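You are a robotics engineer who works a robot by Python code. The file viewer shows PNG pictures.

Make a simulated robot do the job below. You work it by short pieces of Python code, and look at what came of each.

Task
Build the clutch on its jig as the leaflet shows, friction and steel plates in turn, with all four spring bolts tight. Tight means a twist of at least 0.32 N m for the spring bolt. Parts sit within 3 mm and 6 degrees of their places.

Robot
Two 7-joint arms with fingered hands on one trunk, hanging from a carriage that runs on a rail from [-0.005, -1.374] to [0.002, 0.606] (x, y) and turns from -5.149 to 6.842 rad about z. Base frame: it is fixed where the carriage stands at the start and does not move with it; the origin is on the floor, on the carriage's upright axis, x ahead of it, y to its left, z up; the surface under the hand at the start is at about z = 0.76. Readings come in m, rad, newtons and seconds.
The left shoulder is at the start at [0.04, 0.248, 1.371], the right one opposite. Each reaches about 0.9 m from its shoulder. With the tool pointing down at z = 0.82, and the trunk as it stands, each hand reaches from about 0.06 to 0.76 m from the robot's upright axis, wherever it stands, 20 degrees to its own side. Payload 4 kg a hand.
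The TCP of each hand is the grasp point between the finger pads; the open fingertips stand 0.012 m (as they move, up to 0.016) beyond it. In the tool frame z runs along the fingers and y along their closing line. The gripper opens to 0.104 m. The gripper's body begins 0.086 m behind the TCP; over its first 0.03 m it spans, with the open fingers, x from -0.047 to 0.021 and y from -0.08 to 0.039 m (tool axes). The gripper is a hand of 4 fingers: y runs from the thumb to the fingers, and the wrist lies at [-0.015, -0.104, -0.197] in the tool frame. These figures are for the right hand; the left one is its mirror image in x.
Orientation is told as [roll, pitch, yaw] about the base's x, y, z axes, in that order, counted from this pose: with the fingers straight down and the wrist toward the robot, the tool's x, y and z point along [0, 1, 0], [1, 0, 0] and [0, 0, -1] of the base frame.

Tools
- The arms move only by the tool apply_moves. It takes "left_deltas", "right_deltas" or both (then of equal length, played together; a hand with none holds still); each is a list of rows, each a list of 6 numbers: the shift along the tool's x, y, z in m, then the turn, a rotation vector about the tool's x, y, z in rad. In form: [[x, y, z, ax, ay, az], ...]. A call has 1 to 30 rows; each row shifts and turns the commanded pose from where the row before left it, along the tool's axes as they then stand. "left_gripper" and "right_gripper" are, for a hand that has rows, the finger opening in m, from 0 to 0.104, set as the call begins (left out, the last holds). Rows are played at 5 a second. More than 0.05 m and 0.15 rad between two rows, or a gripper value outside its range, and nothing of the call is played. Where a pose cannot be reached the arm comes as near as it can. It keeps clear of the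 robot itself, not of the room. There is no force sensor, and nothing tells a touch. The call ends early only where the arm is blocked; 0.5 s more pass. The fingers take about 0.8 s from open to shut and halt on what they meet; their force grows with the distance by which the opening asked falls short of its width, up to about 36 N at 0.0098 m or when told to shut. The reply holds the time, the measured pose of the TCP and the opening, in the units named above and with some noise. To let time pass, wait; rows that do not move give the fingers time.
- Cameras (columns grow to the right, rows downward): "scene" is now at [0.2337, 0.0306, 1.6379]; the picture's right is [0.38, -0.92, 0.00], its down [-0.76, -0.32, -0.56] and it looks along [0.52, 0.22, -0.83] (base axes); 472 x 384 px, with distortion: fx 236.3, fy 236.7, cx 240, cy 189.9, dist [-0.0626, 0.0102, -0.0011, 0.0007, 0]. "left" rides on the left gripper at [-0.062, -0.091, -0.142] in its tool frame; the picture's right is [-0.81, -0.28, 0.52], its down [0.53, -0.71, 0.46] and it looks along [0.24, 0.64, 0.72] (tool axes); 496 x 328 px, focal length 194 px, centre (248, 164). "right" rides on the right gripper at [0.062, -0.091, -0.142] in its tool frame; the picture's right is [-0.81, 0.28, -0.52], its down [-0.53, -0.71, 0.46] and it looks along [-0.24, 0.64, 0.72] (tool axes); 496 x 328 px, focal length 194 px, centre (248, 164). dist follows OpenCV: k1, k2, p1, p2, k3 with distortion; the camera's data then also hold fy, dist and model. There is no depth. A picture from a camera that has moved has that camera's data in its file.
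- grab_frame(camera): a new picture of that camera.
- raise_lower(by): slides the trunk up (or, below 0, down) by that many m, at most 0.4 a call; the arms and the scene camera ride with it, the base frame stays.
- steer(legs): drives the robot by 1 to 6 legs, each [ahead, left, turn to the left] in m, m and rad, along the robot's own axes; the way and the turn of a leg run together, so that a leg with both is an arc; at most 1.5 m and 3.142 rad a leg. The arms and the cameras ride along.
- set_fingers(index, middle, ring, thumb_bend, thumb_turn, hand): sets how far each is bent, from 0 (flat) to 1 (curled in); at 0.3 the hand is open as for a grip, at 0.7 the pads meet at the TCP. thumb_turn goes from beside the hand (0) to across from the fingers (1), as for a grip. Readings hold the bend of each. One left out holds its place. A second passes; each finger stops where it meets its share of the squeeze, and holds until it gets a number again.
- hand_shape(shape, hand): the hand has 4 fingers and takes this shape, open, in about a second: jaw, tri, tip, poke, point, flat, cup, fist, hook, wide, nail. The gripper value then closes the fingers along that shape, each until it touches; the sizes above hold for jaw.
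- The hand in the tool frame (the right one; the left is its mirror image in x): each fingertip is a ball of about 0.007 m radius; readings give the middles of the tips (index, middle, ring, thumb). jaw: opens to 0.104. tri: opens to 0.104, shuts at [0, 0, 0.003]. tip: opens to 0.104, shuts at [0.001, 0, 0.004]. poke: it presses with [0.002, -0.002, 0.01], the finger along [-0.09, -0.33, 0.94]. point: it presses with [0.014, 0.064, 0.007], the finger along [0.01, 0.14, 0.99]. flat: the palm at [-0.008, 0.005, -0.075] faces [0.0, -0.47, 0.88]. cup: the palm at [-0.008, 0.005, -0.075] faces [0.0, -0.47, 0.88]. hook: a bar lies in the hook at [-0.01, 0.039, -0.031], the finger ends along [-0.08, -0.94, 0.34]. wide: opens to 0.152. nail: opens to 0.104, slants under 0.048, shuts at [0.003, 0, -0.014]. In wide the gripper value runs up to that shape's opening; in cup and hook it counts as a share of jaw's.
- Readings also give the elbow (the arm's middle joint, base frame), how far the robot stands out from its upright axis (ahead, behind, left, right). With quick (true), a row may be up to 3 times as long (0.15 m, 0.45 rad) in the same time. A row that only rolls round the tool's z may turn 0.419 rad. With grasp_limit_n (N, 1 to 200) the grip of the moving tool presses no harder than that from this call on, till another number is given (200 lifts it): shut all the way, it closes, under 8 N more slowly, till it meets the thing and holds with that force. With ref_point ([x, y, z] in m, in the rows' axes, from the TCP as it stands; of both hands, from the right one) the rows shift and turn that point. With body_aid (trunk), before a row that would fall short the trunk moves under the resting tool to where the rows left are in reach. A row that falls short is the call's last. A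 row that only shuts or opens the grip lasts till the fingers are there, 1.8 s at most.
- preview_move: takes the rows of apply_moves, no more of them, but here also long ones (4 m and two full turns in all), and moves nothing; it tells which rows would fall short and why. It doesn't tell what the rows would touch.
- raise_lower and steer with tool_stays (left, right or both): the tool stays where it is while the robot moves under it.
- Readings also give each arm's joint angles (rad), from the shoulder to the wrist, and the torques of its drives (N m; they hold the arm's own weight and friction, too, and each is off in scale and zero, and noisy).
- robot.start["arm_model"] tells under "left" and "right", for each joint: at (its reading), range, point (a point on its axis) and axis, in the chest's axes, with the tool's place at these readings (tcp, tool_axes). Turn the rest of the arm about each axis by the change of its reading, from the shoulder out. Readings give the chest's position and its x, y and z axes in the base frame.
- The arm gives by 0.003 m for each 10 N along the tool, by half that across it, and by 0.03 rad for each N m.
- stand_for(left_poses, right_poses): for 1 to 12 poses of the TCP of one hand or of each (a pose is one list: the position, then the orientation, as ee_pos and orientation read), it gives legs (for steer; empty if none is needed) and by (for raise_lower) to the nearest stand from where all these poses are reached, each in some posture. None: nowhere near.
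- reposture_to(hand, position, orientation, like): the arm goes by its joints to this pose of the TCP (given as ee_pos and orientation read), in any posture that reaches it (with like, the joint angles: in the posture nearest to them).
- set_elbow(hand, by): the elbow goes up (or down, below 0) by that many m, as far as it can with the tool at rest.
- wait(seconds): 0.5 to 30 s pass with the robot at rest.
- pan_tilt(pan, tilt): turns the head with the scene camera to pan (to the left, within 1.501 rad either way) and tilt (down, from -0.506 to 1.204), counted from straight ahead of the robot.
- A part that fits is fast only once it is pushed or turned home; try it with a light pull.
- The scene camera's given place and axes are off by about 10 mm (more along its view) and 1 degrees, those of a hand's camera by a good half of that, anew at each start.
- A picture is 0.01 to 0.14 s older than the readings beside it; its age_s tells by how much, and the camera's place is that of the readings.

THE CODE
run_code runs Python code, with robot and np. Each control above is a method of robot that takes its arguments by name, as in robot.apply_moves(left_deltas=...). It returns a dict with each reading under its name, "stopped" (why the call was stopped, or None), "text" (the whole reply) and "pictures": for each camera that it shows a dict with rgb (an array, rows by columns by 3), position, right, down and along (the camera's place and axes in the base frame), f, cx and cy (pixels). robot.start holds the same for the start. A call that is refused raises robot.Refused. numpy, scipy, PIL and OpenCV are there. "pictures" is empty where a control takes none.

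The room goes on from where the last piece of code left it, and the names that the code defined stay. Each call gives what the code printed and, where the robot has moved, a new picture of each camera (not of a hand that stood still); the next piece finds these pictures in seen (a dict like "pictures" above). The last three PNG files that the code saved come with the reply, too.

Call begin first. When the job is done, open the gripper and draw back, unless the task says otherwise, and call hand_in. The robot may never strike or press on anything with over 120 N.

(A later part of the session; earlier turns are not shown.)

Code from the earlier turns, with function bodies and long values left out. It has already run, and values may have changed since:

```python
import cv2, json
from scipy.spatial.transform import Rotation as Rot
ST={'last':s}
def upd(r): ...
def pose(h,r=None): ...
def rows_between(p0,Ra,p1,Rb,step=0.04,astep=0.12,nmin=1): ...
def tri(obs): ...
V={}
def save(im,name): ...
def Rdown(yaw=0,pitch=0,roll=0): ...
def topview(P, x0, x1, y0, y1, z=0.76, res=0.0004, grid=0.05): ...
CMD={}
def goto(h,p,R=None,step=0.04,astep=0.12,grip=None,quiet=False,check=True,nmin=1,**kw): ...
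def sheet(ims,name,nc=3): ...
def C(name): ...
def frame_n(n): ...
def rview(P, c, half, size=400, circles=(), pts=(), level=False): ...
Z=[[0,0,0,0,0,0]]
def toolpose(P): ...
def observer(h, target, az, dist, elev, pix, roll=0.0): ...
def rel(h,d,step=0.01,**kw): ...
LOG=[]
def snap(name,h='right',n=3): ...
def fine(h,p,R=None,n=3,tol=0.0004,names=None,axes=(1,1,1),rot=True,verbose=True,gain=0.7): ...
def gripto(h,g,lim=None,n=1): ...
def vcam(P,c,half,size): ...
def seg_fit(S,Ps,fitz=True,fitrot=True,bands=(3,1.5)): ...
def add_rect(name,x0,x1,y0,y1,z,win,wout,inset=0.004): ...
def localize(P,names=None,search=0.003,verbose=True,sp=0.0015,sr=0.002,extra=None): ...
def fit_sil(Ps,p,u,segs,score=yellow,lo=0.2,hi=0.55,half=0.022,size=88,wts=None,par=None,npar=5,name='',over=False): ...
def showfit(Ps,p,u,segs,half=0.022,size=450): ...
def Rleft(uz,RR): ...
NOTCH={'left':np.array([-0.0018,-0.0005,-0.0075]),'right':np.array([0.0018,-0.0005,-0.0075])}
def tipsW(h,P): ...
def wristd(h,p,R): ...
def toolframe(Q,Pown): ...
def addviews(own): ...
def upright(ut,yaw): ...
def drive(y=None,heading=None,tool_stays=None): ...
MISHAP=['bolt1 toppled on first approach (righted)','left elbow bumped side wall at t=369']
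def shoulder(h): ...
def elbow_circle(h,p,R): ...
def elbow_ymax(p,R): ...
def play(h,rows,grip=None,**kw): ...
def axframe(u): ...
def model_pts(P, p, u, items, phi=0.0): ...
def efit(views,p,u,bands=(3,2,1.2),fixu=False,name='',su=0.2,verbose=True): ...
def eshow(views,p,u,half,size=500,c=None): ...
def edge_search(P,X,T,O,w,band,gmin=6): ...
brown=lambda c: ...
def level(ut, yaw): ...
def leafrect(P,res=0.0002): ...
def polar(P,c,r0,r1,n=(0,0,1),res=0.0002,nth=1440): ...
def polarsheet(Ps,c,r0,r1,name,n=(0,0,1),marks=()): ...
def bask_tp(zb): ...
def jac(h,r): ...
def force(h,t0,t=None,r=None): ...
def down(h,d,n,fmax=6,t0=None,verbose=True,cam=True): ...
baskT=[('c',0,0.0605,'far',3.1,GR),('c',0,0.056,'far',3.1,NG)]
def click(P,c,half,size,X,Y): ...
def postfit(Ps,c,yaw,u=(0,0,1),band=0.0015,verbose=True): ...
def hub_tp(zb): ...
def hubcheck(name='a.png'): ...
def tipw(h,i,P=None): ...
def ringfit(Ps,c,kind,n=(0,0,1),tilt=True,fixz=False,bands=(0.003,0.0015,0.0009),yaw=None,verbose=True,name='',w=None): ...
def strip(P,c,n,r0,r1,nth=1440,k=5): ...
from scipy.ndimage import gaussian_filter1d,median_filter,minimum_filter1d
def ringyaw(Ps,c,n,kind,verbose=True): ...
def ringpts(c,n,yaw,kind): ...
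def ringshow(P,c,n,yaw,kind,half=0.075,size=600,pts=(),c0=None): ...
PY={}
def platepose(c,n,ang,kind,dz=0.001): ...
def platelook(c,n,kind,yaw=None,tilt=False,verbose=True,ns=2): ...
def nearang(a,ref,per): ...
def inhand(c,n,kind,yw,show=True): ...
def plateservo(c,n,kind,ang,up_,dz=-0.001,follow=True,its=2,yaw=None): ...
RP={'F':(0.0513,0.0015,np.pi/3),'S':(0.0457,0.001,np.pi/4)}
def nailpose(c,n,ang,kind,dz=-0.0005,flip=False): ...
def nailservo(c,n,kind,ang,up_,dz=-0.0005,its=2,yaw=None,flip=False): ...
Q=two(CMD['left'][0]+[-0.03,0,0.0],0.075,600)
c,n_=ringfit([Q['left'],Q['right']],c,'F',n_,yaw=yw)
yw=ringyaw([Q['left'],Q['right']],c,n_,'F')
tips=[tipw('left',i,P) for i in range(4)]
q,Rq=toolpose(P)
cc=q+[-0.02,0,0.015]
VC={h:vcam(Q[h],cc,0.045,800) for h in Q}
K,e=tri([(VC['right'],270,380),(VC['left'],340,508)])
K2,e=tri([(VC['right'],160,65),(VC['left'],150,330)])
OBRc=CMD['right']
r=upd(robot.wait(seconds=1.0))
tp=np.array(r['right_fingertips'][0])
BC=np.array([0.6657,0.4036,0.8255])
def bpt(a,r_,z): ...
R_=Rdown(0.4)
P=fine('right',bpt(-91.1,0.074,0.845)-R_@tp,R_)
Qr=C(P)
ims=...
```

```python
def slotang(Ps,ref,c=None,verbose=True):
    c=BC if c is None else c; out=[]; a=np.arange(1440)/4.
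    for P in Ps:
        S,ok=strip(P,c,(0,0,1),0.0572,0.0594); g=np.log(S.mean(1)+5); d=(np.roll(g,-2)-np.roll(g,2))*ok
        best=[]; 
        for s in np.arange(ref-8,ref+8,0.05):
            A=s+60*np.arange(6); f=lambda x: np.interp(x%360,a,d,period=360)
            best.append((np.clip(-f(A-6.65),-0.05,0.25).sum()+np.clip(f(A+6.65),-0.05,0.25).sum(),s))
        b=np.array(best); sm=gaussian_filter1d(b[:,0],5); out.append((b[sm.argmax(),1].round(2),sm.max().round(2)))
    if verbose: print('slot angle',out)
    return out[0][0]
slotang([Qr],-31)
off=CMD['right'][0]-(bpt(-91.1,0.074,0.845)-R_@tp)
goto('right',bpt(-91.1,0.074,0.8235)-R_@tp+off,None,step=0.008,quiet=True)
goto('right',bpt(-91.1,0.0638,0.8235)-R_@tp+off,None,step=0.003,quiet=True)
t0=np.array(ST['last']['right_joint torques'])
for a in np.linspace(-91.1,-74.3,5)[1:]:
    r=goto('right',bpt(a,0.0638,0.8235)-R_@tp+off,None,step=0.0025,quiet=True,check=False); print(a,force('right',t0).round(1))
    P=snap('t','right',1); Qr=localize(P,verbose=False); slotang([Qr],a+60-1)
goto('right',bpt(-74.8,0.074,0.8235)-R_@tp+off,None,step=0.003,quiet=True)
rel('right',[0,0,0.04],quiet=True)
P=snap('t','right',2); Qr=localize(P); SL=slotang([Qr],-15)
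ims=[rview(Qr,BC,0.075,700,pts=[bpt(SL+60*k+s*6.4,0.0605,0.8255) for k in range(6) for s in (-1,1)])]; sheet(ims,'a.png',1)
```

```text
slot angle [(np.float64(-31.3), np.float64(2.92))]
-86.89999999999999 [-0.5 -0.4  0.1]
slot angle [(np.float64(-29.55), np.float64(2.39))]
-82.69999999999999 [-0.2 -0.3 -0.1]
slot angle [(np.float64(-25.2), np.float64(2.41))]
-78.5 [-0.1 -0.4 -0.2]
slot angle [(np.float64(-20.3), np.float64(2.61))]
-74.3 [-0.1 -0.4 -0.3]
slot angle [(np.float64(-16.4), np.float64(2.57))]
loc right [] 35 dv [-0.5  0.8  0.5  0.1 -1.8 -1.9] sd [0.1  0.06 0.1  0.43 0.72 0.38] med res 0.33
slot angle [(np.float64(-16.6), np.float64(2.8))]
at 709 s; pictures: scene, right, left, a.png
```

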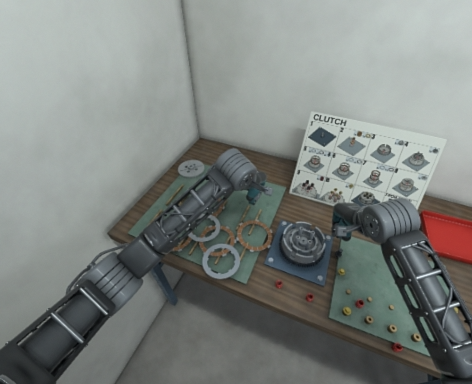

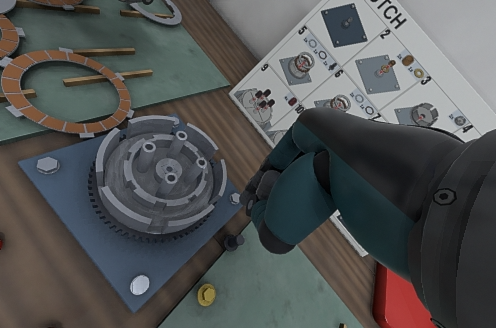

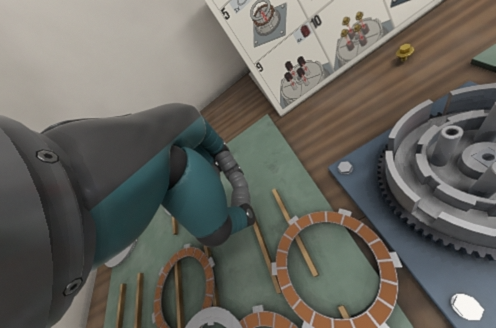

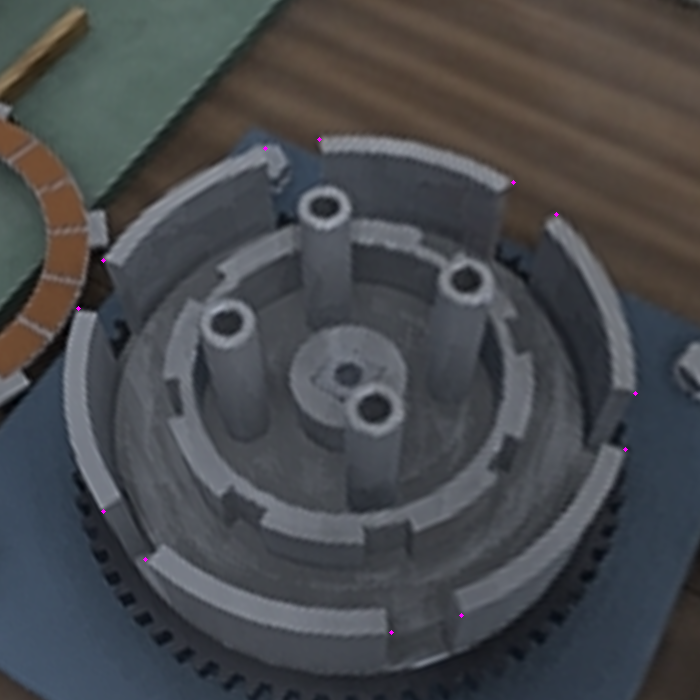

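```python
MISHAP.append('t~705: first friction plate slipped from the nail pinch while waiting and fell ~9 cm onto the mat/sticks')
print(ST['last']['left_finger_gap'],ST['last']['left_fingertips'])
goto('right',CMD['right'][0]+[0,-0.02,0.04],None,quiet=True)
upd(robot.hand_shape(shape='fist',hand='right'))
goto('right',*OBRc)
play('left',Z*3,grip=0.016,grasp_limit_n=200)
P=snap('p6','left',3); Ql=localize(P); P=snap('r6','right',3); Qr=localize(P)
sheet([topview(Ql,0.52,0.80,0.44,0.72,z=0.779,res=0.0004),topview(Qr,0.52,0.80,0.44,0.72,z=0.779,res=0.0004)],'a.png',2)
```

```text
0.0 [[-0.004, 0.0021, -0.0135], [0.0078, -0.0018, -0.0574], [0.0248, -0.004, -0.0651], [-0.0035, -0.0068, -0.0147]]
t=715.7 right [0.7495, 0.2784, 0.9043] [-0.266, -0.698, 1.153] gap 0.0001 err mm [-2.2 -0.2  0.1] mrad [ 1. -5.  1.]
loc left [] 26 dv [-0.5 -0.3  1.1  0.1  0.9 -0.7] sd [0.16 0.07 0.06 0.31 1.26 0.49] med res 0.43
loc right [] 23 dv [-1.2  1.1  2.1 -1.1  0.5 -0.1] sd [0.32 0.17 0.32 0.64 0.72 1.05] med res 0.37
at 717 s; pictures: scene, right, left, a.png
```

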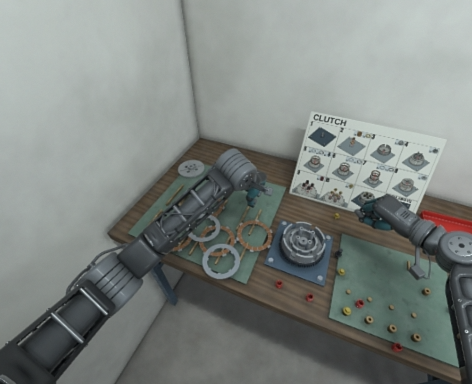

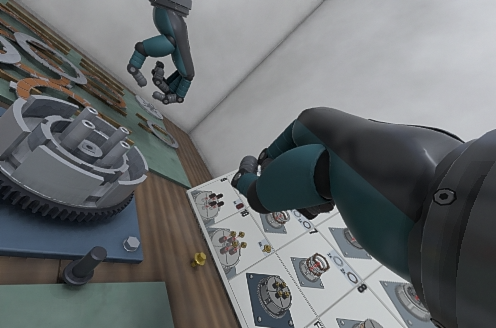

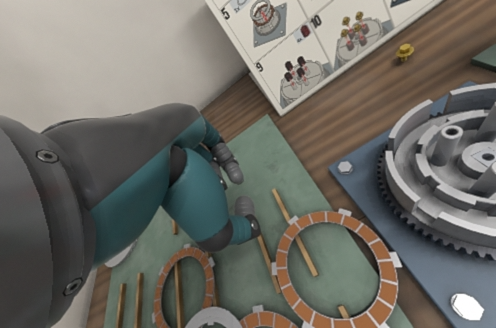

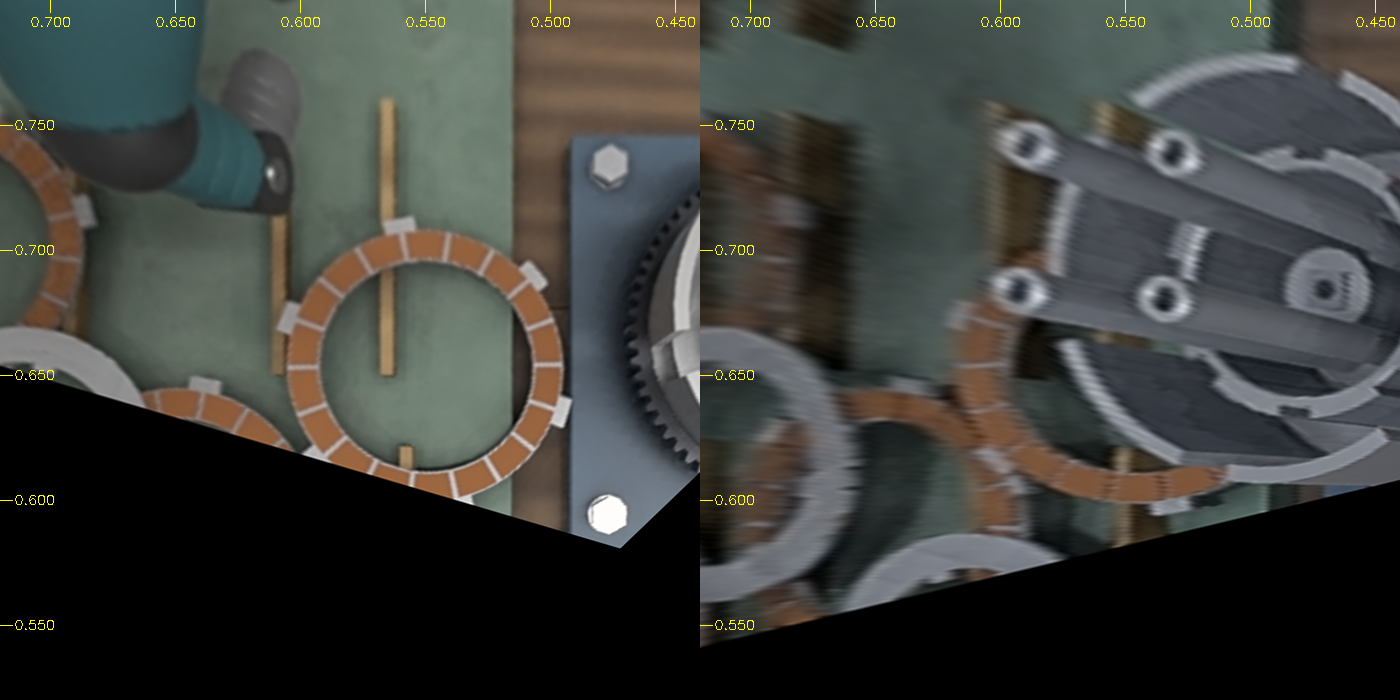

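```python
c,n=ringfit([Ql],[0.654,0.548,0.777],'F',(0,-0.08,1),bands=(0.005,0.003,0.0015,0.001)); yw=ringyaw([Ql],c,n,'F'); c,n=ringfit([Ql],c,'F',n,yaw=yw,bands=(0.001,))
PY['FD']=(c,n,yw)
ims=[ringshow(Ql,c,n,yw,'F',0.09,700)]
# side view of the empty nails
goto('left',[0.70,0.40,0.885],Rdown(0.2),step=0.03,quiet=True)
p_,R_=observer('right',[0.70,0.40,0.895],-1.45,0.16,0.1,(96,140),-0.65); print(p_,robot.preview_move(right_deltas=rows_between(*CMD['right'],p_,R_,0.05,0.14))['text'])
P=snap('n1','right',4); ims.append(rview(C(P),CMD['left'][0]+[0,0,0.015],0.035,700,pts=[tipw('left',i) for i in (0,3)])); sheet(ims,'a.png',2); print(P['position'])
```

```text
F c [0.6536 0.5485 0.7783] n [-0.008 -0.141  0.99 ] pts 211 inl 0.82 rms 0.19
 yaw deg [11.72] -> 11.72
 F c [0.6536 0.5486 0.7783] n [-0.009 -0.14   0.99 ] pts 199 inl 0.81 rms 0.18
[0.81875292 0.39122916 0.92390904] right hand would fall short: row 2, 3, 4 (row 2: the arm is stretched; short by 0.023 m and 0.087 rad; no clear posture reaches the last pose from here; with body_aid the robot looks for a place from which the rows are in reach)
right fingertips at the last pose, as now bent (base frame): [[0.799, 0.343, 0.948], [0.813, 0.337, 0.948], [0.827, 0.328, 0.949], [0.795, 0.389, 0.948]]
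[0.6009 0.1827 0.9386]
at 719 s; pictures: scene, left, a.png
```

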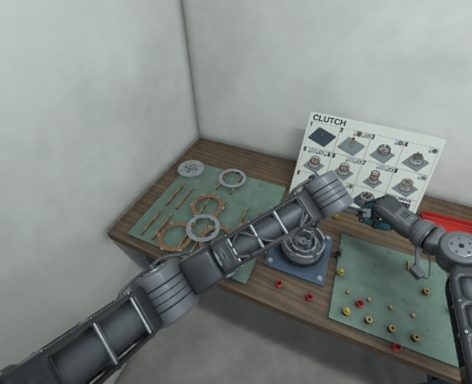

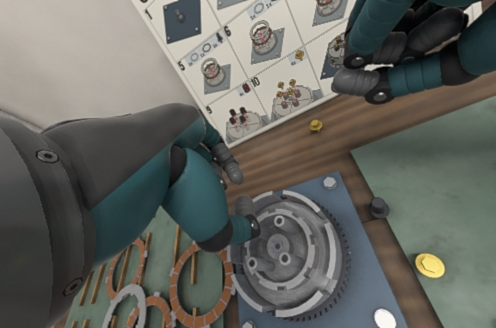

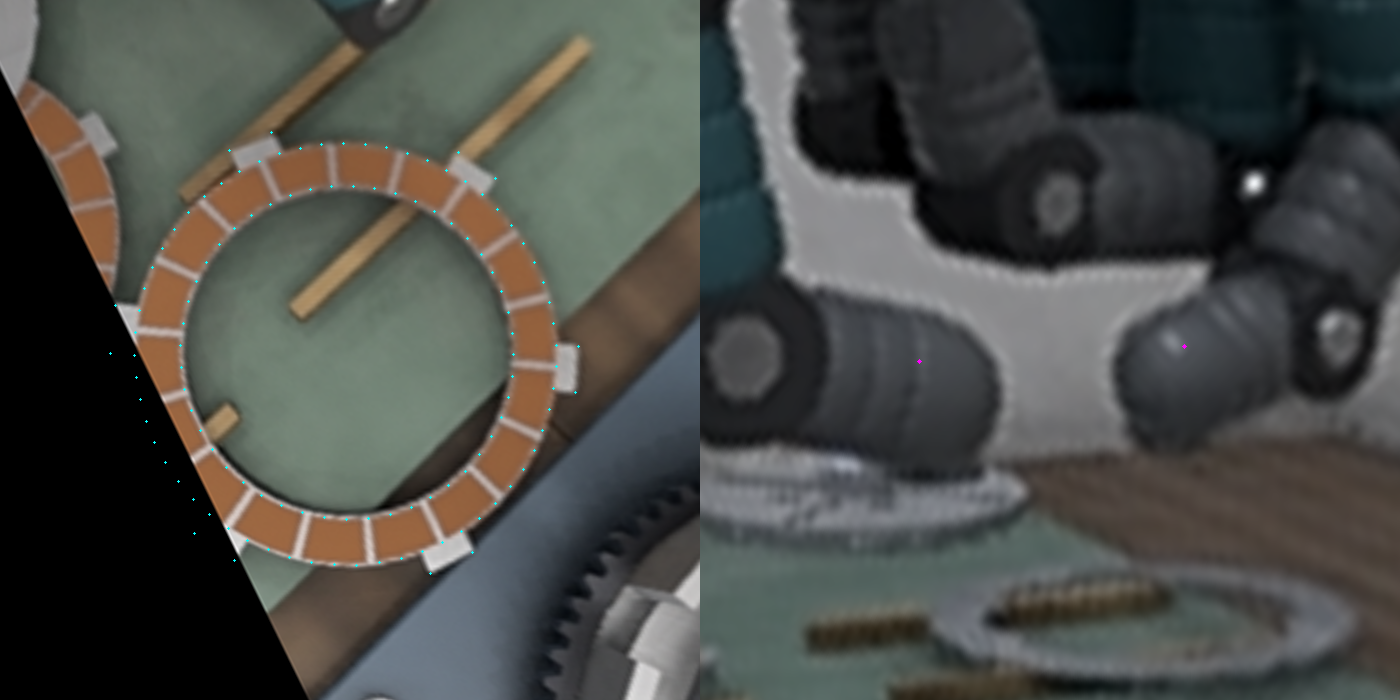

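```python
def nailpose(c,n,ang,kind,dz=-0.0005,flip=False,r_=None):
    r0,hh,_=RP[kind]; r_=r0 if r_ is None else r_; A=Rot.from_rotvec(np.cross([0,0,1.],n)).as_matrix()
    R=A@Rdown(ang+(np.pi if flip else 0)); X=c+A@np.array([r_*np.cos(ang),r_*np.sin(ang),dz-hh])
    return X-R@NOTCH['left'],R
def nailservo(c,n,kind,ang,up_,dz=-0.0005,its=2,yaw=None,flip=False,r_=None,off=0.0):
    for i in range(its+1):
        P,Q,c,n,yaw=platelook(c,n,kind,yaw,verbose=False); ang=nearang(yaw+off,ang,RP[kind][2])
        p,R=nailpose(c,n,ang,kind,dz,flip,r_); q,Rq=toolpose(P); e=p+[0,0,up_]-q; a=Rot.from_matrix(R@Rq.T).as_rotvec()
        print('  c',c.round(4),'err',(e*1000).round(1),(a*1000).round(0),'yaw',np.degrees(yaw).round(2))
        if i==its or (np.abs(e).max()<0.0006 and np.abs(a).max()<0.01): break
        assert np.abs(e).max()<0.02 and np.abs(a).max()<0.08
        if np.abs(a).max()<0.007: a=a*0
        goto('left',CMD['left'][0]+e*(0.7 if np.abs(e).max()<0.003 else 1),Rot.from_rotvec(a*0.7).as_matrix()@CMD['left'][1],quiet=True,check=False,step=0.008)
    return P,Q,c,n,yaw,ang
def held(H,bands=(0.004,0.002,0.001),ns=1,show=False):
    P=snap('t','left',ns); Q=C(P); q,Rq=toolpose(P); kind=H['kind']
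    c,n=ringfit([Q],q+Rq@H['c'],kind,Rq@H['n'],bands=bands,verbose=False); yw=ringyaw([Q],c,n,kind,verbose=False); c,n=ringfit([Q],c,kind,n,yaw=yw,bands=(0.001,),verbose=False)
    a,b,_=frame_n(n); d=Rq.T@(np.cos(yw)*a+np.sin(yw)*b); H=dict(c=Rq.T@(c-q),n=Rq.T@n,d=d,kind=kind); r=ST['last']; T=np.array(r['left_fingertips'])[[0,3]]
    rel_=[(round(np.linalg.norm((t-H['c'])-H['n']*((t-H['c'])@H['n']))*1000,1),round((t-H['c'])@H['n']*1000,1)) for t in T]
    print(f"t={r['time_s']} c",(H['c']*1000).round(1),'n',H['n'][:2].round(3),'ang',round(np.degrees(nearang(np.arctan2(d[0],d[1]),0,RP[kind][2])),1),'tips',(T*1000).round(1).tolist(),'r,h',np.array(rel_).tolist(),'gap',r['left_finger_gap'],r['left_bend'])
    if show: ims.append(ringshow(Q,c,n,yw,kind,0.08,600))
    return H
ang=yw-np.radians(30); p,R=nailpose(c,n,ang,'F',r_=0.0487)
goto('left',[p[0],p[1],0.875],R,step=0.03,quiet=True,grip=0.024); goto('left',p+[0,0,0.012],R,step=0.015)
P,Q,c,n,yw,ang=nailservo(c,n,'F',ang,0.012,yaw=yw,r_=0.0487,off=np.pi/6)
ok,t0=down('left',[0,0,-0.004],3,fmax=4,cam=False,verbose=False)
P,Q,c,n,yw,ang=nailservo(c,n,'F',ang,0.0,yaw=yw,r_=0.0487,off=np.pi/6,its=1)
q,Rq=toolpose(P); H=dict(c=Rq.T@(c-q),n=Rq.T@n,kind='F'); ims=[]; H=held(H,show=True)
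r=gripto('left',0.0,lim=4,n=6); H=held(H,show=True)
rel('left',[0,0,0.012],step=0.004,quiet=True); H=held(H)
for i in range(5):
    upd(robot.wait(seconds=2)); H=held(H,show=i==4)
sheet(ims,'a.png',3)
```

```text
t=722.1 left [0.7019, 0.5357, 0.7807] [0.134, 0.031, -0.316] gap 0.0228 err mm [ 0.9 -0.6  1.3] mrad [-3. -3.  1.]
  c [0.6542 0.5503 0.777 ] err [ 0.3  2.8 -2.2] [ 6.  3. -1.] yaw 11.79
  c [0.6565 0.5493 0.7769] err [-0.6  0.9 -1.5] [ 5.  3. -1.] yaw 11.73
  c [0.6549 0.5496 0.7773] err [-0.1  0.1 -0.1] [ 5.  2. -1.] yaw 11.83
  c [0.6557 0.5489 0.7772] err [ 0.7  0.3 -0.4] [ 5.  5. -2.] yaw 11.67
  c [0.6552 0.5499 0.7773] err [0.1 0.1 0.1] [ 4.  2. -2.] yaw 11.75
t=725.2 c [ -1.6 -49.3 -10. ] n [0.016 0.012] ang 29.7 tips [[-2.5, 18.9, -13.1], [-1.8, -20.1, -14.9]] r,h [[68.1, 3.8], [29.1, 5.2]] gap 0.0228 [0.71, 0.93, 0.95, 0.5, 1.0]
t=727.8 grip left 0.0 -> gap 0.0002 tips [[-0.0051, 0.002, -0.0154], [0.0098, -0.0029, -0.0564], [0.0255, -0.0044, -0.062], [-0.0038, -0.0103, -0.0149]]
t=727.8 c [ -1.4 -53.5  -9.6] n [-0.025  0.038] ang 28.4 tips [[-5.1, 2.0, -15.4], [-3.8, -10.3, -14.9]] r,h [[55.3, 8.0], [43.0, 7.0]] gap 0.0002 [0.77, 0.98, 1.0, 1.0, 1.0]
t=728.8 c [ -2.5 -53.    1.4] n [-0.023  0.035] ang 28.4 tips [[-5.1, 2.0, -15.4], [-1.9, -10.3, -15.8]] r,h [[54.4, 18.8], [42.1, 18.7]] gap 0.0002 [0.77, 0.98, 1.0, 1.0, 1.0]
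t=730.8 c [ -2.3 -53.1   1.7] n [-0.021  0.028] ang 28.3 tips [[-5.1, 2.0, -15.4], [-1.9, -10.3, -15.8]] r,h [[54.6, 18.7], [42.3, 18.7]] gap 0.0002 [0.77, 0.98, 1.0, 1.0, 1.0]
t=732.8 c [ -2.4 -53.1   1.8] n [-0.026  0.027] ang 28.4 tips [[-5.1, 2.0, -15.4], [-1.9, -10.3, -15.8]] r,h [[54.6, 18.8], [42.3, 18.7]] gap 0.0002 [0.77, 0.98, 1.0, 1.0, 1.0]
t=734.8 c [ -2.4 -53.1   1.7] n [-0.024  0.029] ang 28.4 tips [[-5.1, 2.0, -15.4], [-1.9, -10.3, -15.8]] r,h [[54.6, 18.8], [42.2, 18.8]] gap 0.0002 [0.77, 0.98, 1.0, 1.0, 1.0]
t=736.8 c [ -2.3 -53.1   1.7] n [-0.024  0.024] ang 28.4 tips [[-5.1, 2.0, -15.4], [-1.9, -10.3, -15.8]] r,h [[54.7, 18.5], [42.4, 18.5]] gap 0.0002 [0.77, 0.98, 1.0, 1.0, 1.0]
t=738.8 c [ -2.5 -53.1   1.5] n [-0.022  0.034] ang 28.4 tips [[-5.1, 2.0, -15.4], [-1.9, -10.3, -15.8]] r,h [[54.5, 18.8], [42.2, 18.7]] gap 0.0002 [0.77, 0.98, 1.0, 1.0, 1.0]
at 739 s; pictures: scene, left, a.png
```

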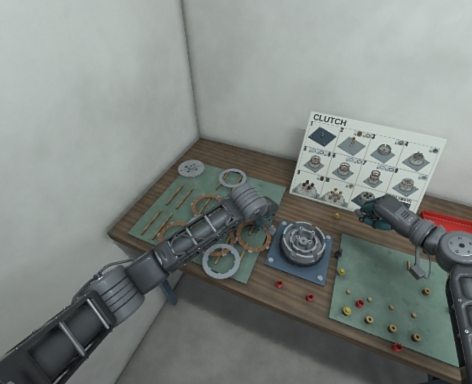

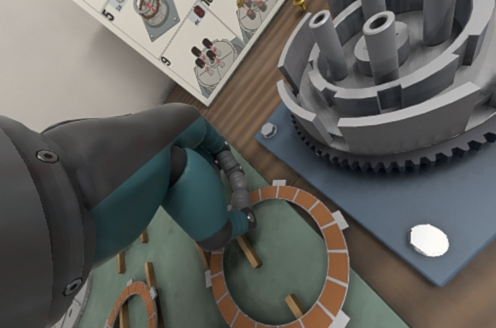

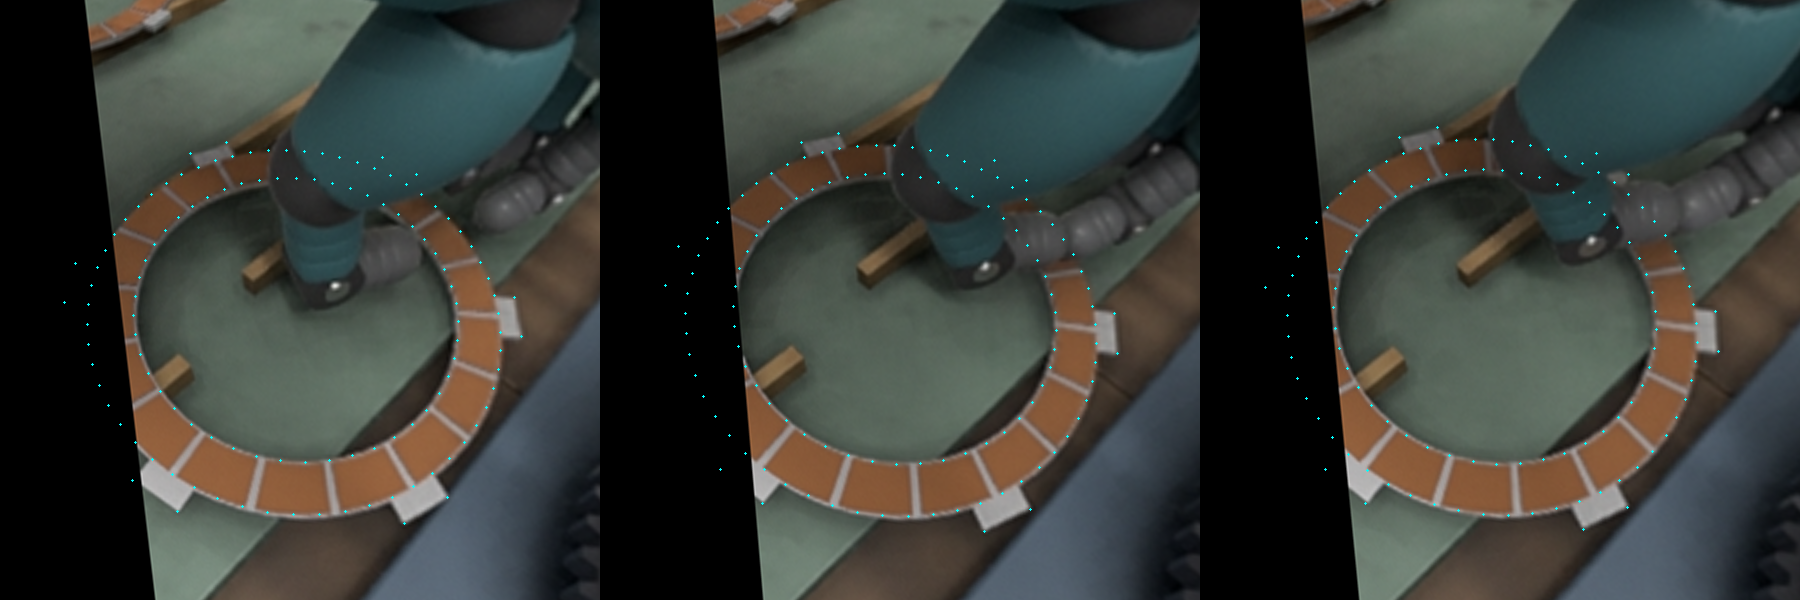

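```python
rel('left',[0,0,0.08],step=0.02,quiet=True)
goto('left',[0.685,0.42,0.875],Rdown(-0.33),step=0.03,quiet=True)
upd(robot.hand_shape(shape='wide',hand='left'))
ims=[]
def side(lbl):
    r=upd(robot.wait(seconds=0.5)); print(lbl,r['left_bend'],(np.array(r['left_fingertips'])*1000).round(1).tolist())
    P=snap('kright','right',2); im=rview(C(P),CMD['left'][0]+[0.012,0,0.015],0.095,500); cv2.putText(im,lbl,(10,480),0,0.8,(255,255,0),2); ims.append(im)
for g in (0.12,0.11,0.10):
    play('left',Z*3,grip=g,grasp_limit_n=200); side(f'wide {g}')
for m,t in ((0.2,0.33),(0.16,0.38),(0.12,0.44),(0.08,0.5),(0.04,0.55),(0.0,0.6)):
    upd(robot.set_fingers(hand='left',index=0.0,ring=0.0,middle=m,thumb_bend=t)); side(f'm{m} t{t}')
sheet(ims,'a.png',3)
```

```text
wide 0.12 [0.26, 0.26, 0.25, 0.04, 0.98] [[-7.1, 66.3, -0.8], [10.7, 67.0, -0.7], [27.7, 67.7, -4.3], [-0.2, -67.2, -3.4]]
wide 0.11 [0.29, 0.28, 0.28, 0.37, 0.97] [[-6.2, 61.5, 1.6], [11.2, 63.1, 2.0], [27.4, 62.6, -1.2], [0.2, -62.8, -0.2]]
wide 0.1 [0.32, 0.32, 0.32, 0.34, 0.97] [[-6.5, 57.0, 3.6], [11.0, 57.0, 3.7], [27.0, 56.7, 0.6], [-0.2, -56.0, 1.5]]
m0.2 t0.33 [0.0, 0.2, 0.0, 0.32, 1.0] [[-12.5, 96.6, -25.7], [10.7, 75.8, -0.2], [32.3, 96.8, -23.9], [0.5, -56.1, 1.7]]
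m0.16 t0.38 [0.0, 0.16, 0.0, 0.32, 1.0] [[-12.5, 96.6, -25.7], [11.0, 82.5, -2.6], [32.3, 96.8, -23.9], [-0.9, -51.6, 2.9]]
m0.12 t0.44 [0.0, 0.12, 0.0, 0.32, 1.0] [[-12.5, 96.6, -25.7], [11.0, 89.1, -4.8], [32.3, 96.8, -23.9], [-2.0, -49.1, 2.3]]
m0.08 t0.5 [0.0, 0.08, 0.0, 0.32, 1.0] [[-12.5, 96.6, -25.7], [11.3, 94.8, -10.0], [32.3, 96.8, -23.9], [-2.2, -45.3, 4.1]]
m0.04 t0.55 [0.0, 0.04, 0.0, 0.32, 1.0] [[-12.5, 96.6, -25.7], [11.2, 100.2, -14.4], [32.3, 96.8, -23.9], [-2.7, -41.9, 5.4]]
m0.0 t0.6 [0.0, 0.0, 0.0, 0.22, 1.0] [[-12.5, 96.6, -25.7], [10.0, 105.7, -19.9], [32.3, 96.8, -23.9], [-2.6, -34.4, 4.4]]
at 758 s; pictures: scene, left, a.png
```

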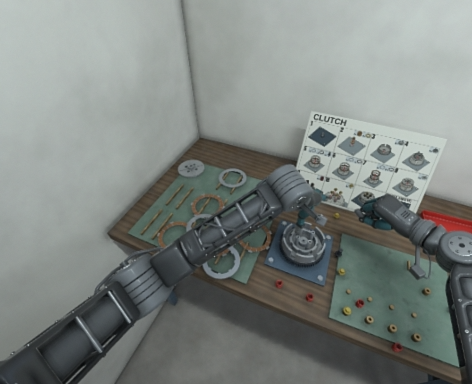

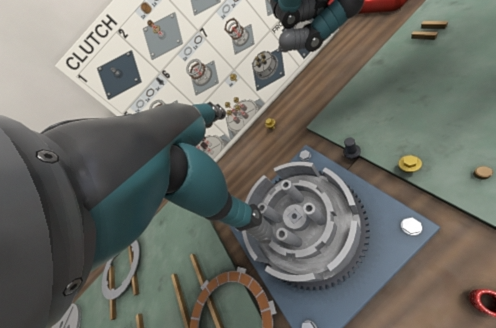

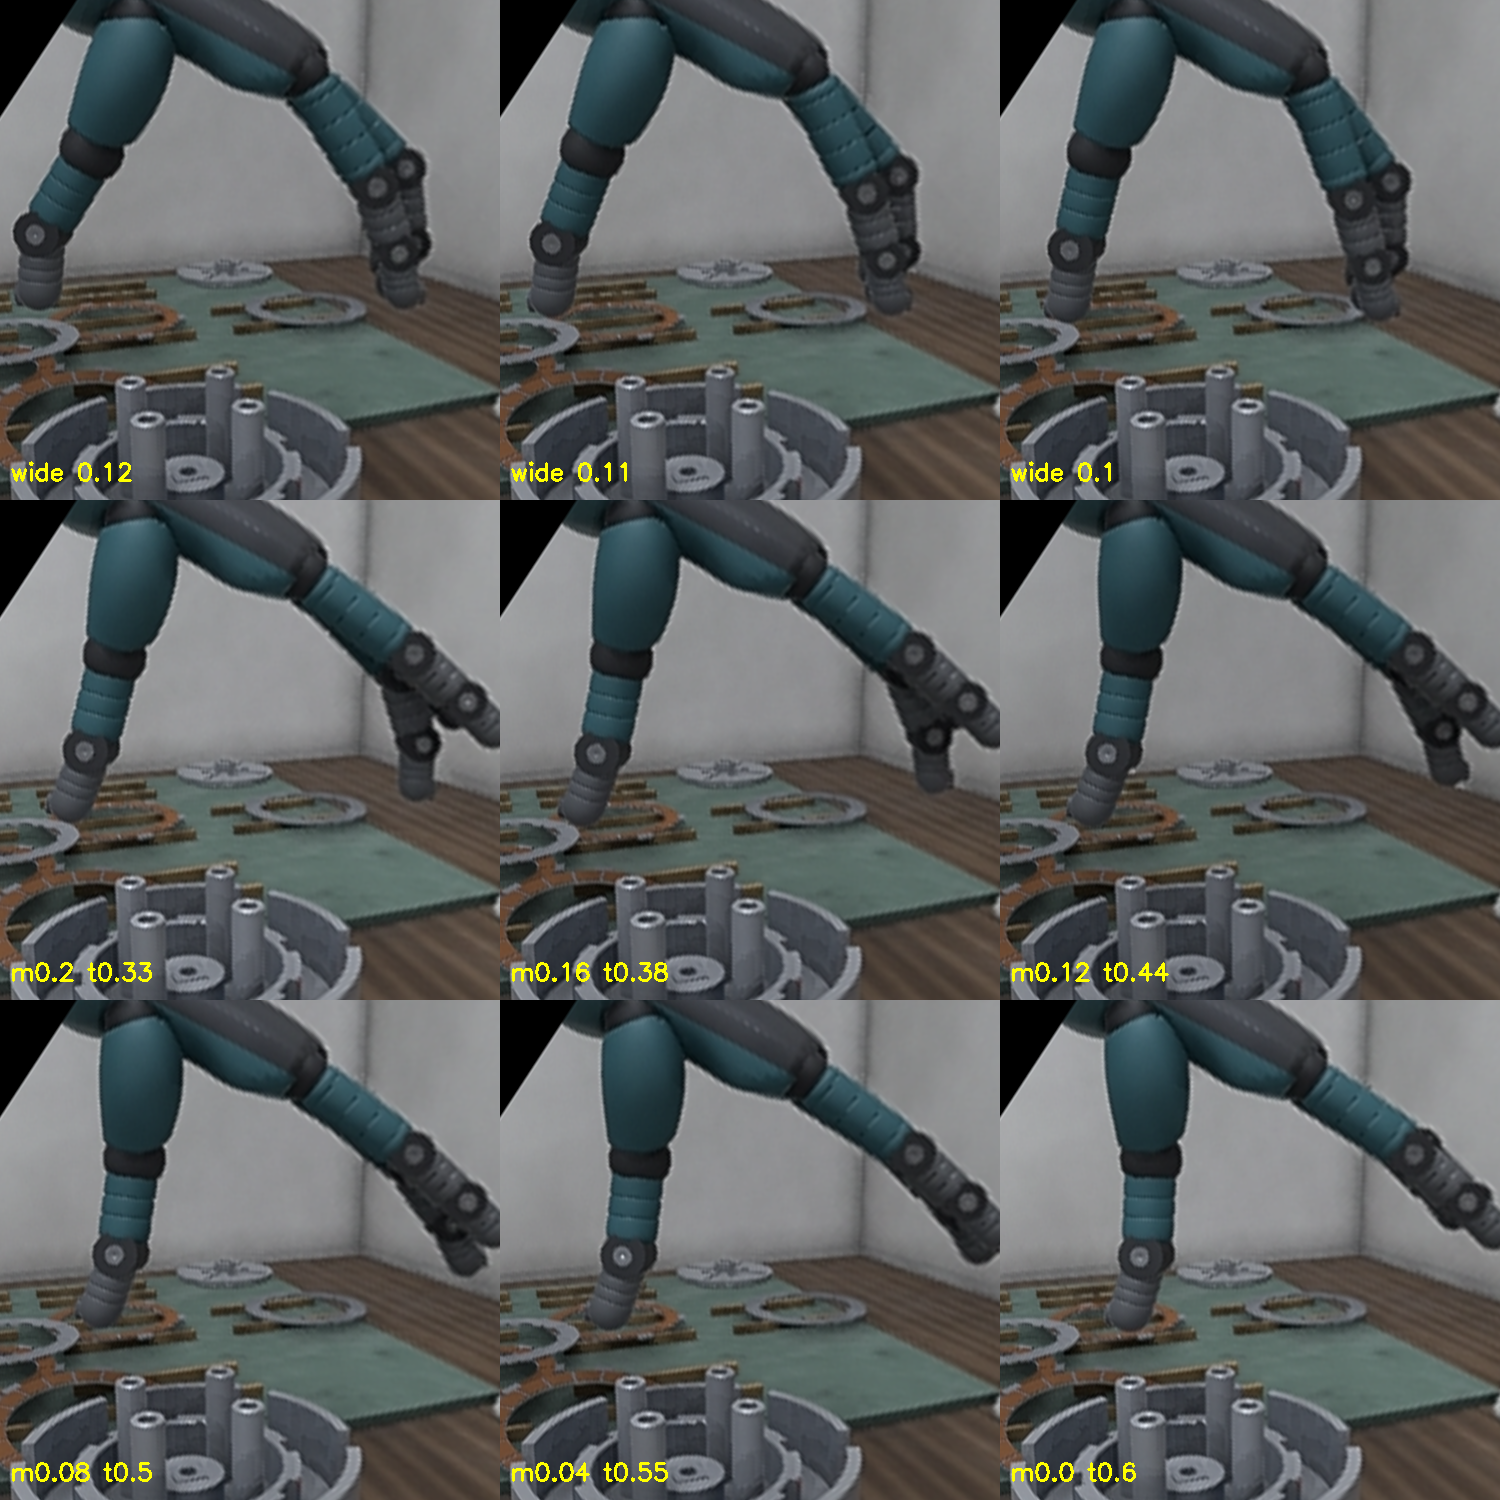

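```python
upd(robot.hand_shape(shape='poke',hand='left')); r=upd(robot.wait(seconds=1.0)); tpL=np.array(r['left_fingertips'][0]); print(tpL)
R_=Rdown(0.0)
goto('left',[0.68,0.565,0.875],R_,step=0.03,quiet=True)
goto('left',[0.68,0.565,0.83],R_,step=0.02,quiet=True)
P=snap('t','left',2); Q=localize(P); c,n=ringfit([Q],PY['FD'][0]+[-0.003,0,0],'F',PY['FD'][1],bands=(0.005,0.003,0.0015,0.001)); yw=ringyaw([Q],c,n,'F')
tgt=np.array([0.705,0.587]); d=tgt-c[:2]; L=np.linalg.norm(d); u=d/L; print(L,u)
s=np.array([*(c[:2]+u*0.031),0.80])
goto('left',s-R_@tpL,R_,step=0.015,quiet=True); fine('left',s-R_@tpL,R_,n=2,tol=0.0007)
ok,t0=down('left',[0,0,-0.005],3,fmax=4,cam=False,verbose=False)
nst=12; ok,t0=down('left',[*(u*(L+0.0065)/nst),0],nst,fmax=4,cam=False,verbose=False); print(ok)
rel('left',[*(-u*0.004),0],quiet=True); rel('left',[0,0,0.05],step=0.015,quiet=True)
upd(robot.hand_shape(shape='wide',hand='left')); 
goto('left',[0.71,0.59,0.85],Rdown(-0.6),quiet=True)
P=snap('t','left',2); Q=localize(P); c,n=ringfit([Q],[*tgt,0.7795],'F',tilt=False,fixz=True,bands=(0.006,0.003,0.0015)); c,n=ringfit([Q],c,'F'); yw=ringyaw([Q],c,n,'F')
save(ringshow(Q,c,n,yw,'F',0.12,800),'a.png')
```

```text
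[-0.0007 -0.0005  0.0033]
loc left [] 25 dv [ 0.7  0.5  0.2  0.4 -0.7 -1.5] sd [0.09 0.05 0.06 0.3  0.97 0.51] med res 0.55
 F c [0.6505 0.5507 0.7776] n [ 0.    -0.176  0.984] pts 251 inl 0.81 rms 0.18
 yaw deg [10.24] -> 10.24
0.06544960625496528 [0.83253621 0.55397062]
fine left [-1.2  2.7 -2.4] [4. 4. 5.] lm8 -> [-0.3  0.9 -1.2] [3. 5. 4.] lm7 -> [ 0.1 -0.1  0.1] [4. 3. 4.] lm7
True
loc left [] 29 dv [-1.2 -0.5  0.6  2.9 -1.7  1.3] sd [0.1  0.06 0.09 0.48 0.77 0.4 ] med res 0.39
 F c [0.7111 0.5885 0.7795] n [0. 0. 1.] pts 228 inl 0.77 rms 0.21
 F c [0.7109 0.5885 0.78  ] n [-0.002 -0.006  1.   ] pts 221 inl 0.85 rms 0.2
 yaw deg [4.74] -> 4.74
at 781 s; pictures: scene, left, a.png
```

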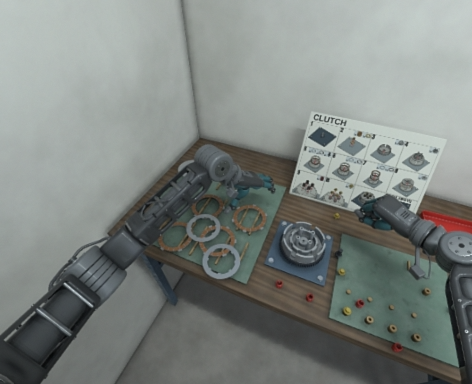

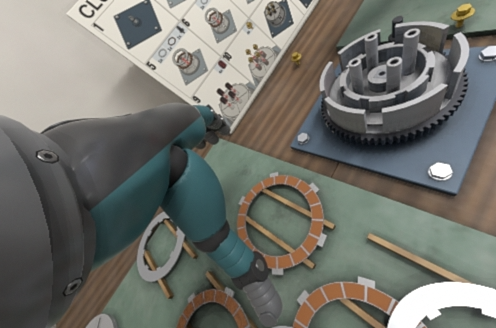

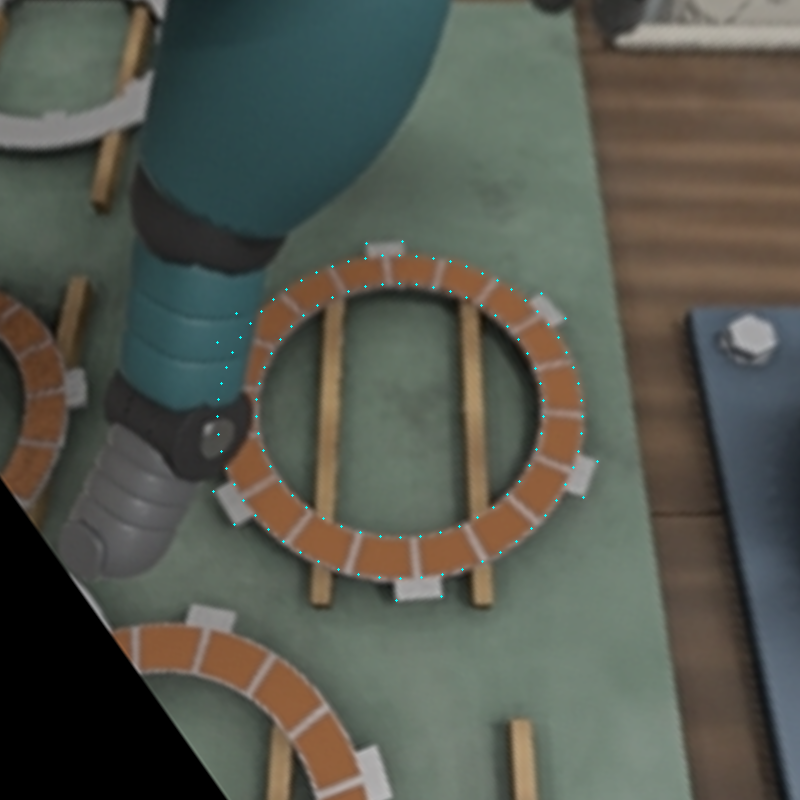

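```python
Ls=[P for P in LOG if P.get('hand')=='right' and P['rd']['left_shape']=='wide' and abs(P['rd']['left_finger_gap']-0.105)<0.017][-3:]
ims=[]
for P in Ls[1:]:
    rd=P['rd']; Qs=localize(P,verbose=False); p,R=pose('left',rd); T=[p+R@np.array(t) for t in rd['left_fingertips']]
    for X in (T[3],T[0]): ims.append(rview(Qs,X,0.022,400,pts=T+[t-[0,0,0.007] for t in T]))
sheet(ims,'b.png',4)
ang=nearang(yw+np.pi/6,-1.5,np.pi/3); n=np.array([0,0,1.]); p,R=platepose(c,n,ang,'F',-0.001); print(wristd('left',p,R))
goto('left',p+[0,0,0.05],R,grip=0.118); print(ST['last']['left_elbow'],ST['last']['left_joint angles'])
goto('left',p+[0,0,0.015],R,step=0.01,quiet=True)
P,Q,c,n,yw,ang=plateservo(c,n,'F',ang,0.015,yaw=yw)
ok,t0=down('left',[0,0,-0.005],3,fmax=4,cam=False,verbose=False)
for i in range(9):
    r=rel('left',[0,0,-0.001],quiet=True); F=force('left',t0); P,Q,c,n,yw=platelook(c,n,'F',yw,verbose=False,ns=1)
    print(i,F.round(1),[round((tipw('left',k,P)-c)[2]*1000,1) for k in range(4)])
    if F[2]>3: break
ims=[]; H,c,n_,yw=inhand(c,n,'F',yw); sheet(ims,'a.png',1)
```

```text
0.6735145799051234
t=783.8 left [0.7062, 0.585, 0.8316] [0.003, -0.014, -1.584] gap 0.1168 err mm [ 0.9 -3.9  1.9] mrad [-1. -3. -4.]
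[0.3703, 0.7184, 1.018] [1.169, 0.325, -0.565, 0.599, 1.3, -1.578, -1.431]
 F c [0.7132 0.5898 0.7773] n [0. 0. 1.] pts 96 inl 0.74 rms 0.19
  err [ 2.5  4.1 -2.9] [ 0.  4. -3.] yaw 4.51
 F c [0.7128 0.5907 0.7794] n [0. 0. 1.] pts 99 inl 0.84 rms 0.21
  err [-0.9  0.3 -0.9] [ 1.  2. -2.] yaw 4.56
 F c [0.7131 0.5893 0.7786] n [0. 0. 1.] pts 94 inl 0.85 rms 0.21
  err [-0.4 -0.4 -0.1] [-0.  3. -1.] yaw 4.6
0 [ 0.   0.2 -0.1] [np.float64(0.2), np.float64(-0.8), np.float64(2.5), np.float64(-0.1)]
1 [-0.2  0.2  0.2] [np.float64(-0.0), np.float64(-1.0), np.float64(2.3), np.float64(-0.1)]
2 [0.1 0.5 0.5] [np.float64(-1.8), np.float64(-2.9), np.float64(0.5), np.float64(-2.3)]
3 [-0.3  0.6  2. ] [np.float64(-2.2), np.float64(-3.3), np.float64(0.1), np.float64(-2.9)]
4 [0.1 0.1 1.8] [np.float64(-2.8), np.float64(-3.1), np.float64(-0.5), np.float64(-3.5)]
5 [-0.2  0.4  3.4] [np.float64(-2.4), np.float64(-2.5), np.float64(-0.0), np.float64(-2.2)]
 F c [0.7127 0.5876 0.7764] n [0.009 0.022 1.   ] pts 104 inl 0.84 rms 0.18
  in hand c [ 4.8  3.  -2.1] n [ 0.013 -0.004 -1.   ] ang 94.99 tips [[-11.7, -62.3, -0.2], [5.8, -63.0, -0.3], [20.5, -64.3, 2.2], [-3.8, 68.8, 0.1]] gap 0.1201
at 791 s; pictures: scene, left, b.png, a.png
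```

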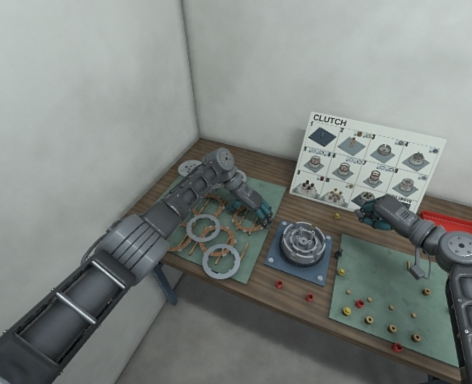

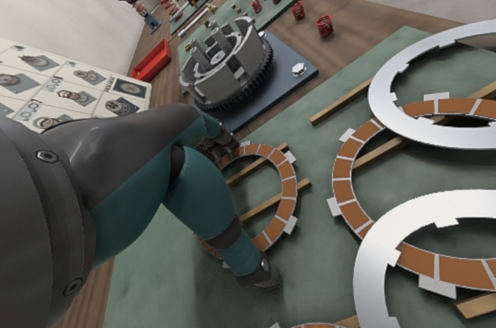

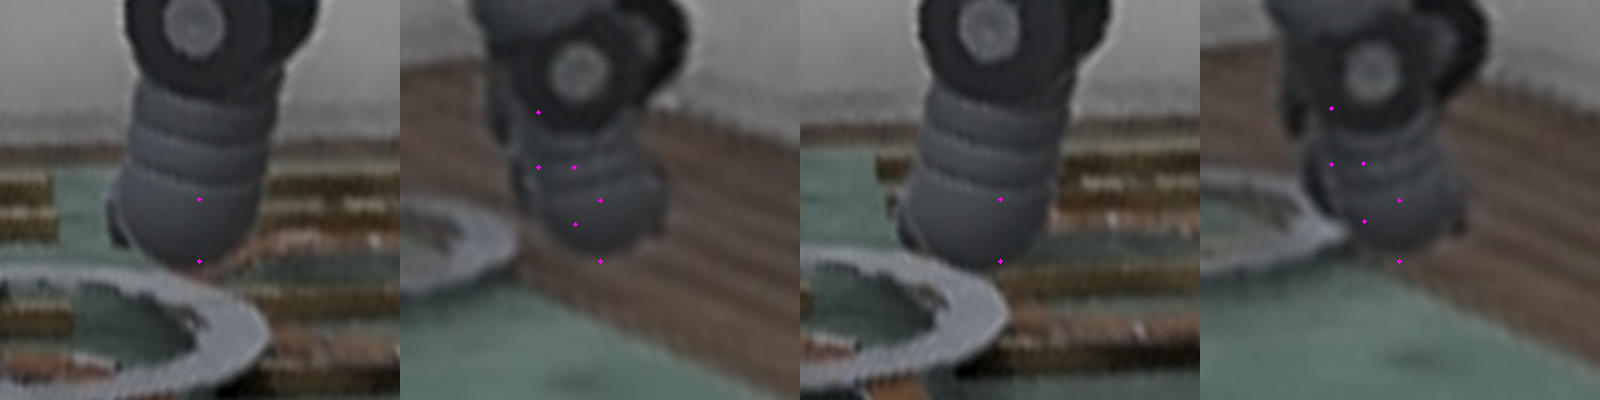

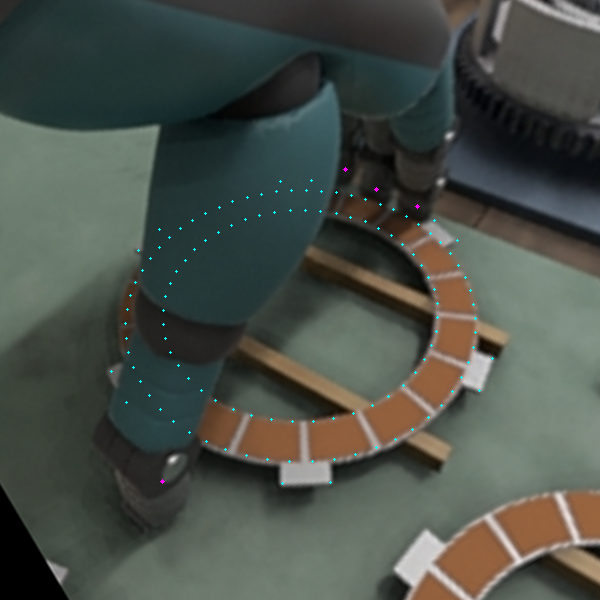

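```python
def held(H,bands=(0.003,0.0015,0.001),ns=1,show=False,verbose=True):
    P=snap('t','left',ns); Q=C(P); q,Rq=toolpose(P); kind=H['kind']
    c,n=ringfit([Q],q+Rq@H['c'],kind,Rq@H['n'],bands=bands,verbose=False); yw=ringyaw([Q],c,n,kind,verbose=False); c,n=ringfit([Q],c,kind,n,yaw=yw,bands=(0.001,),verbose=False)
    a,b,_=frame_n(n); d=Rq.T@(np.cos(yw)*a+np.sin(yw)*b); H=dict(c=Rq.T@(c-q),n=Rq.T@n,d=d,kind=kind); r=ST['last']; T=np.array(r['left_fingertips'])
    rel_=[(round(np.linalg.norm((t-H['c'])-H['n']*((t-H['c'])@H['n']))*1000,1),round((t-H['c'])@H['n']*1000,1)) for t in T]
    if verbose: print(f"t={r['time_s']} z {c[2]:.4f} c",(H['c']*1000).round(1),'n',H['n'][:2].round(3),'ang',round(np.degrees(nearang(np.arctan2(d[0],d[1]),0,RP[kind][2])),1),'r,h',np.array(rel_).tolist(),'gap',r['left_finger_gap'])
    if show: ims.append(ringshow(Q,c,n,yw,kind,0.085,600))
    return H
rel('left',[0,0,0.0045],quiet=True); ims=[]
H=dict(c=np.array([0.0056,0.0,-0.002]),n=np.array([0,0.013,-1]),kind='F'); H=held(H)
r=gripto('left',0.095,lim=5,n=8); H=held(H,show=True); print(force('left',t0))
for i in range(5):
    rel('left',[0,0,0.002],quiet=True); H=held(H,show=i in (2,4))
    if ST['last']['left_finger_gap']<0.1: break
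sheet(ims,'a.png',3)
```

```text
t=791.7 z 0.7785 c [ 5.6  0.8 -2.6] n [-0.007  0.011] ang -24.9 r,h [[64.5, -0.8], [65.4, -1.4], [69.3, 1.0], [64.8, -2.2]] gap 0.1179
t=793.9 grip left 0.095 -> gap 0.1083 tips [[-0.0061, 0.0601, 0.0019], [0.0115, 0.0622, 0.0016], [0.0272, 0.0564, 0.0006], [-0.0002, -0.0597, 0.0015]]
t=793.9 z 0.7788 c [ 5.2  0.3 -1.8] n [-0.001  0.004] ang -24.1 r,h [[60.9, -3.4], [62.3, -3.2], [60.3, -2.2], [60.2, -3.5]] gap 0.1083
[0.00959558 0.94581667 2.56633326]
t=794.6 z 0.7776 c [5.6 1.2 0.6] n [ 0.001 -0.007] ang -24.0 r,h [[60.0, -1.7], [61.2, -1.4], [59.3, -0.3], [61.7, -0.5]] gap 0.1073
t=795.1 z 0.7789 c [5.5 0.3 0.5] n [-0.016  0.001] ang -23.7 r,h [[60.9, -1.1], [62.2, -1.1], [60.1, -0.4], [61.2, -0.6]] gap 0.1067
t=795.7 z 0.7817 c [ 5.4 -0.9  1. ] n [-0.046  0.008] ang -23.7 r,h [[59.5, -1.0], [63.2, -0.7], [60.8, 0.3], [60.0, -0.3]] gap 0.1052
t=796.2 z 0.7799 c [ 5.7 -1.1  2.3] n [-0.052 -0.014] ang -23.6 r,h [[59.7, -0.9], [63.4, -0.8], [61.0, 0.2], [59.8, 2.4]] gap 0.105
t=796.9 z 0.7840 c [ 5.4 -1.4  2.1] n [-0.061 -0.006] ang -23.6 r,h [[59.9, -0.6], [63.7, -0.6], [61.3, 0.2], [59.5, 1.6]] gap 0.1045
at 797 s; pictures: scene, left, a.png
```

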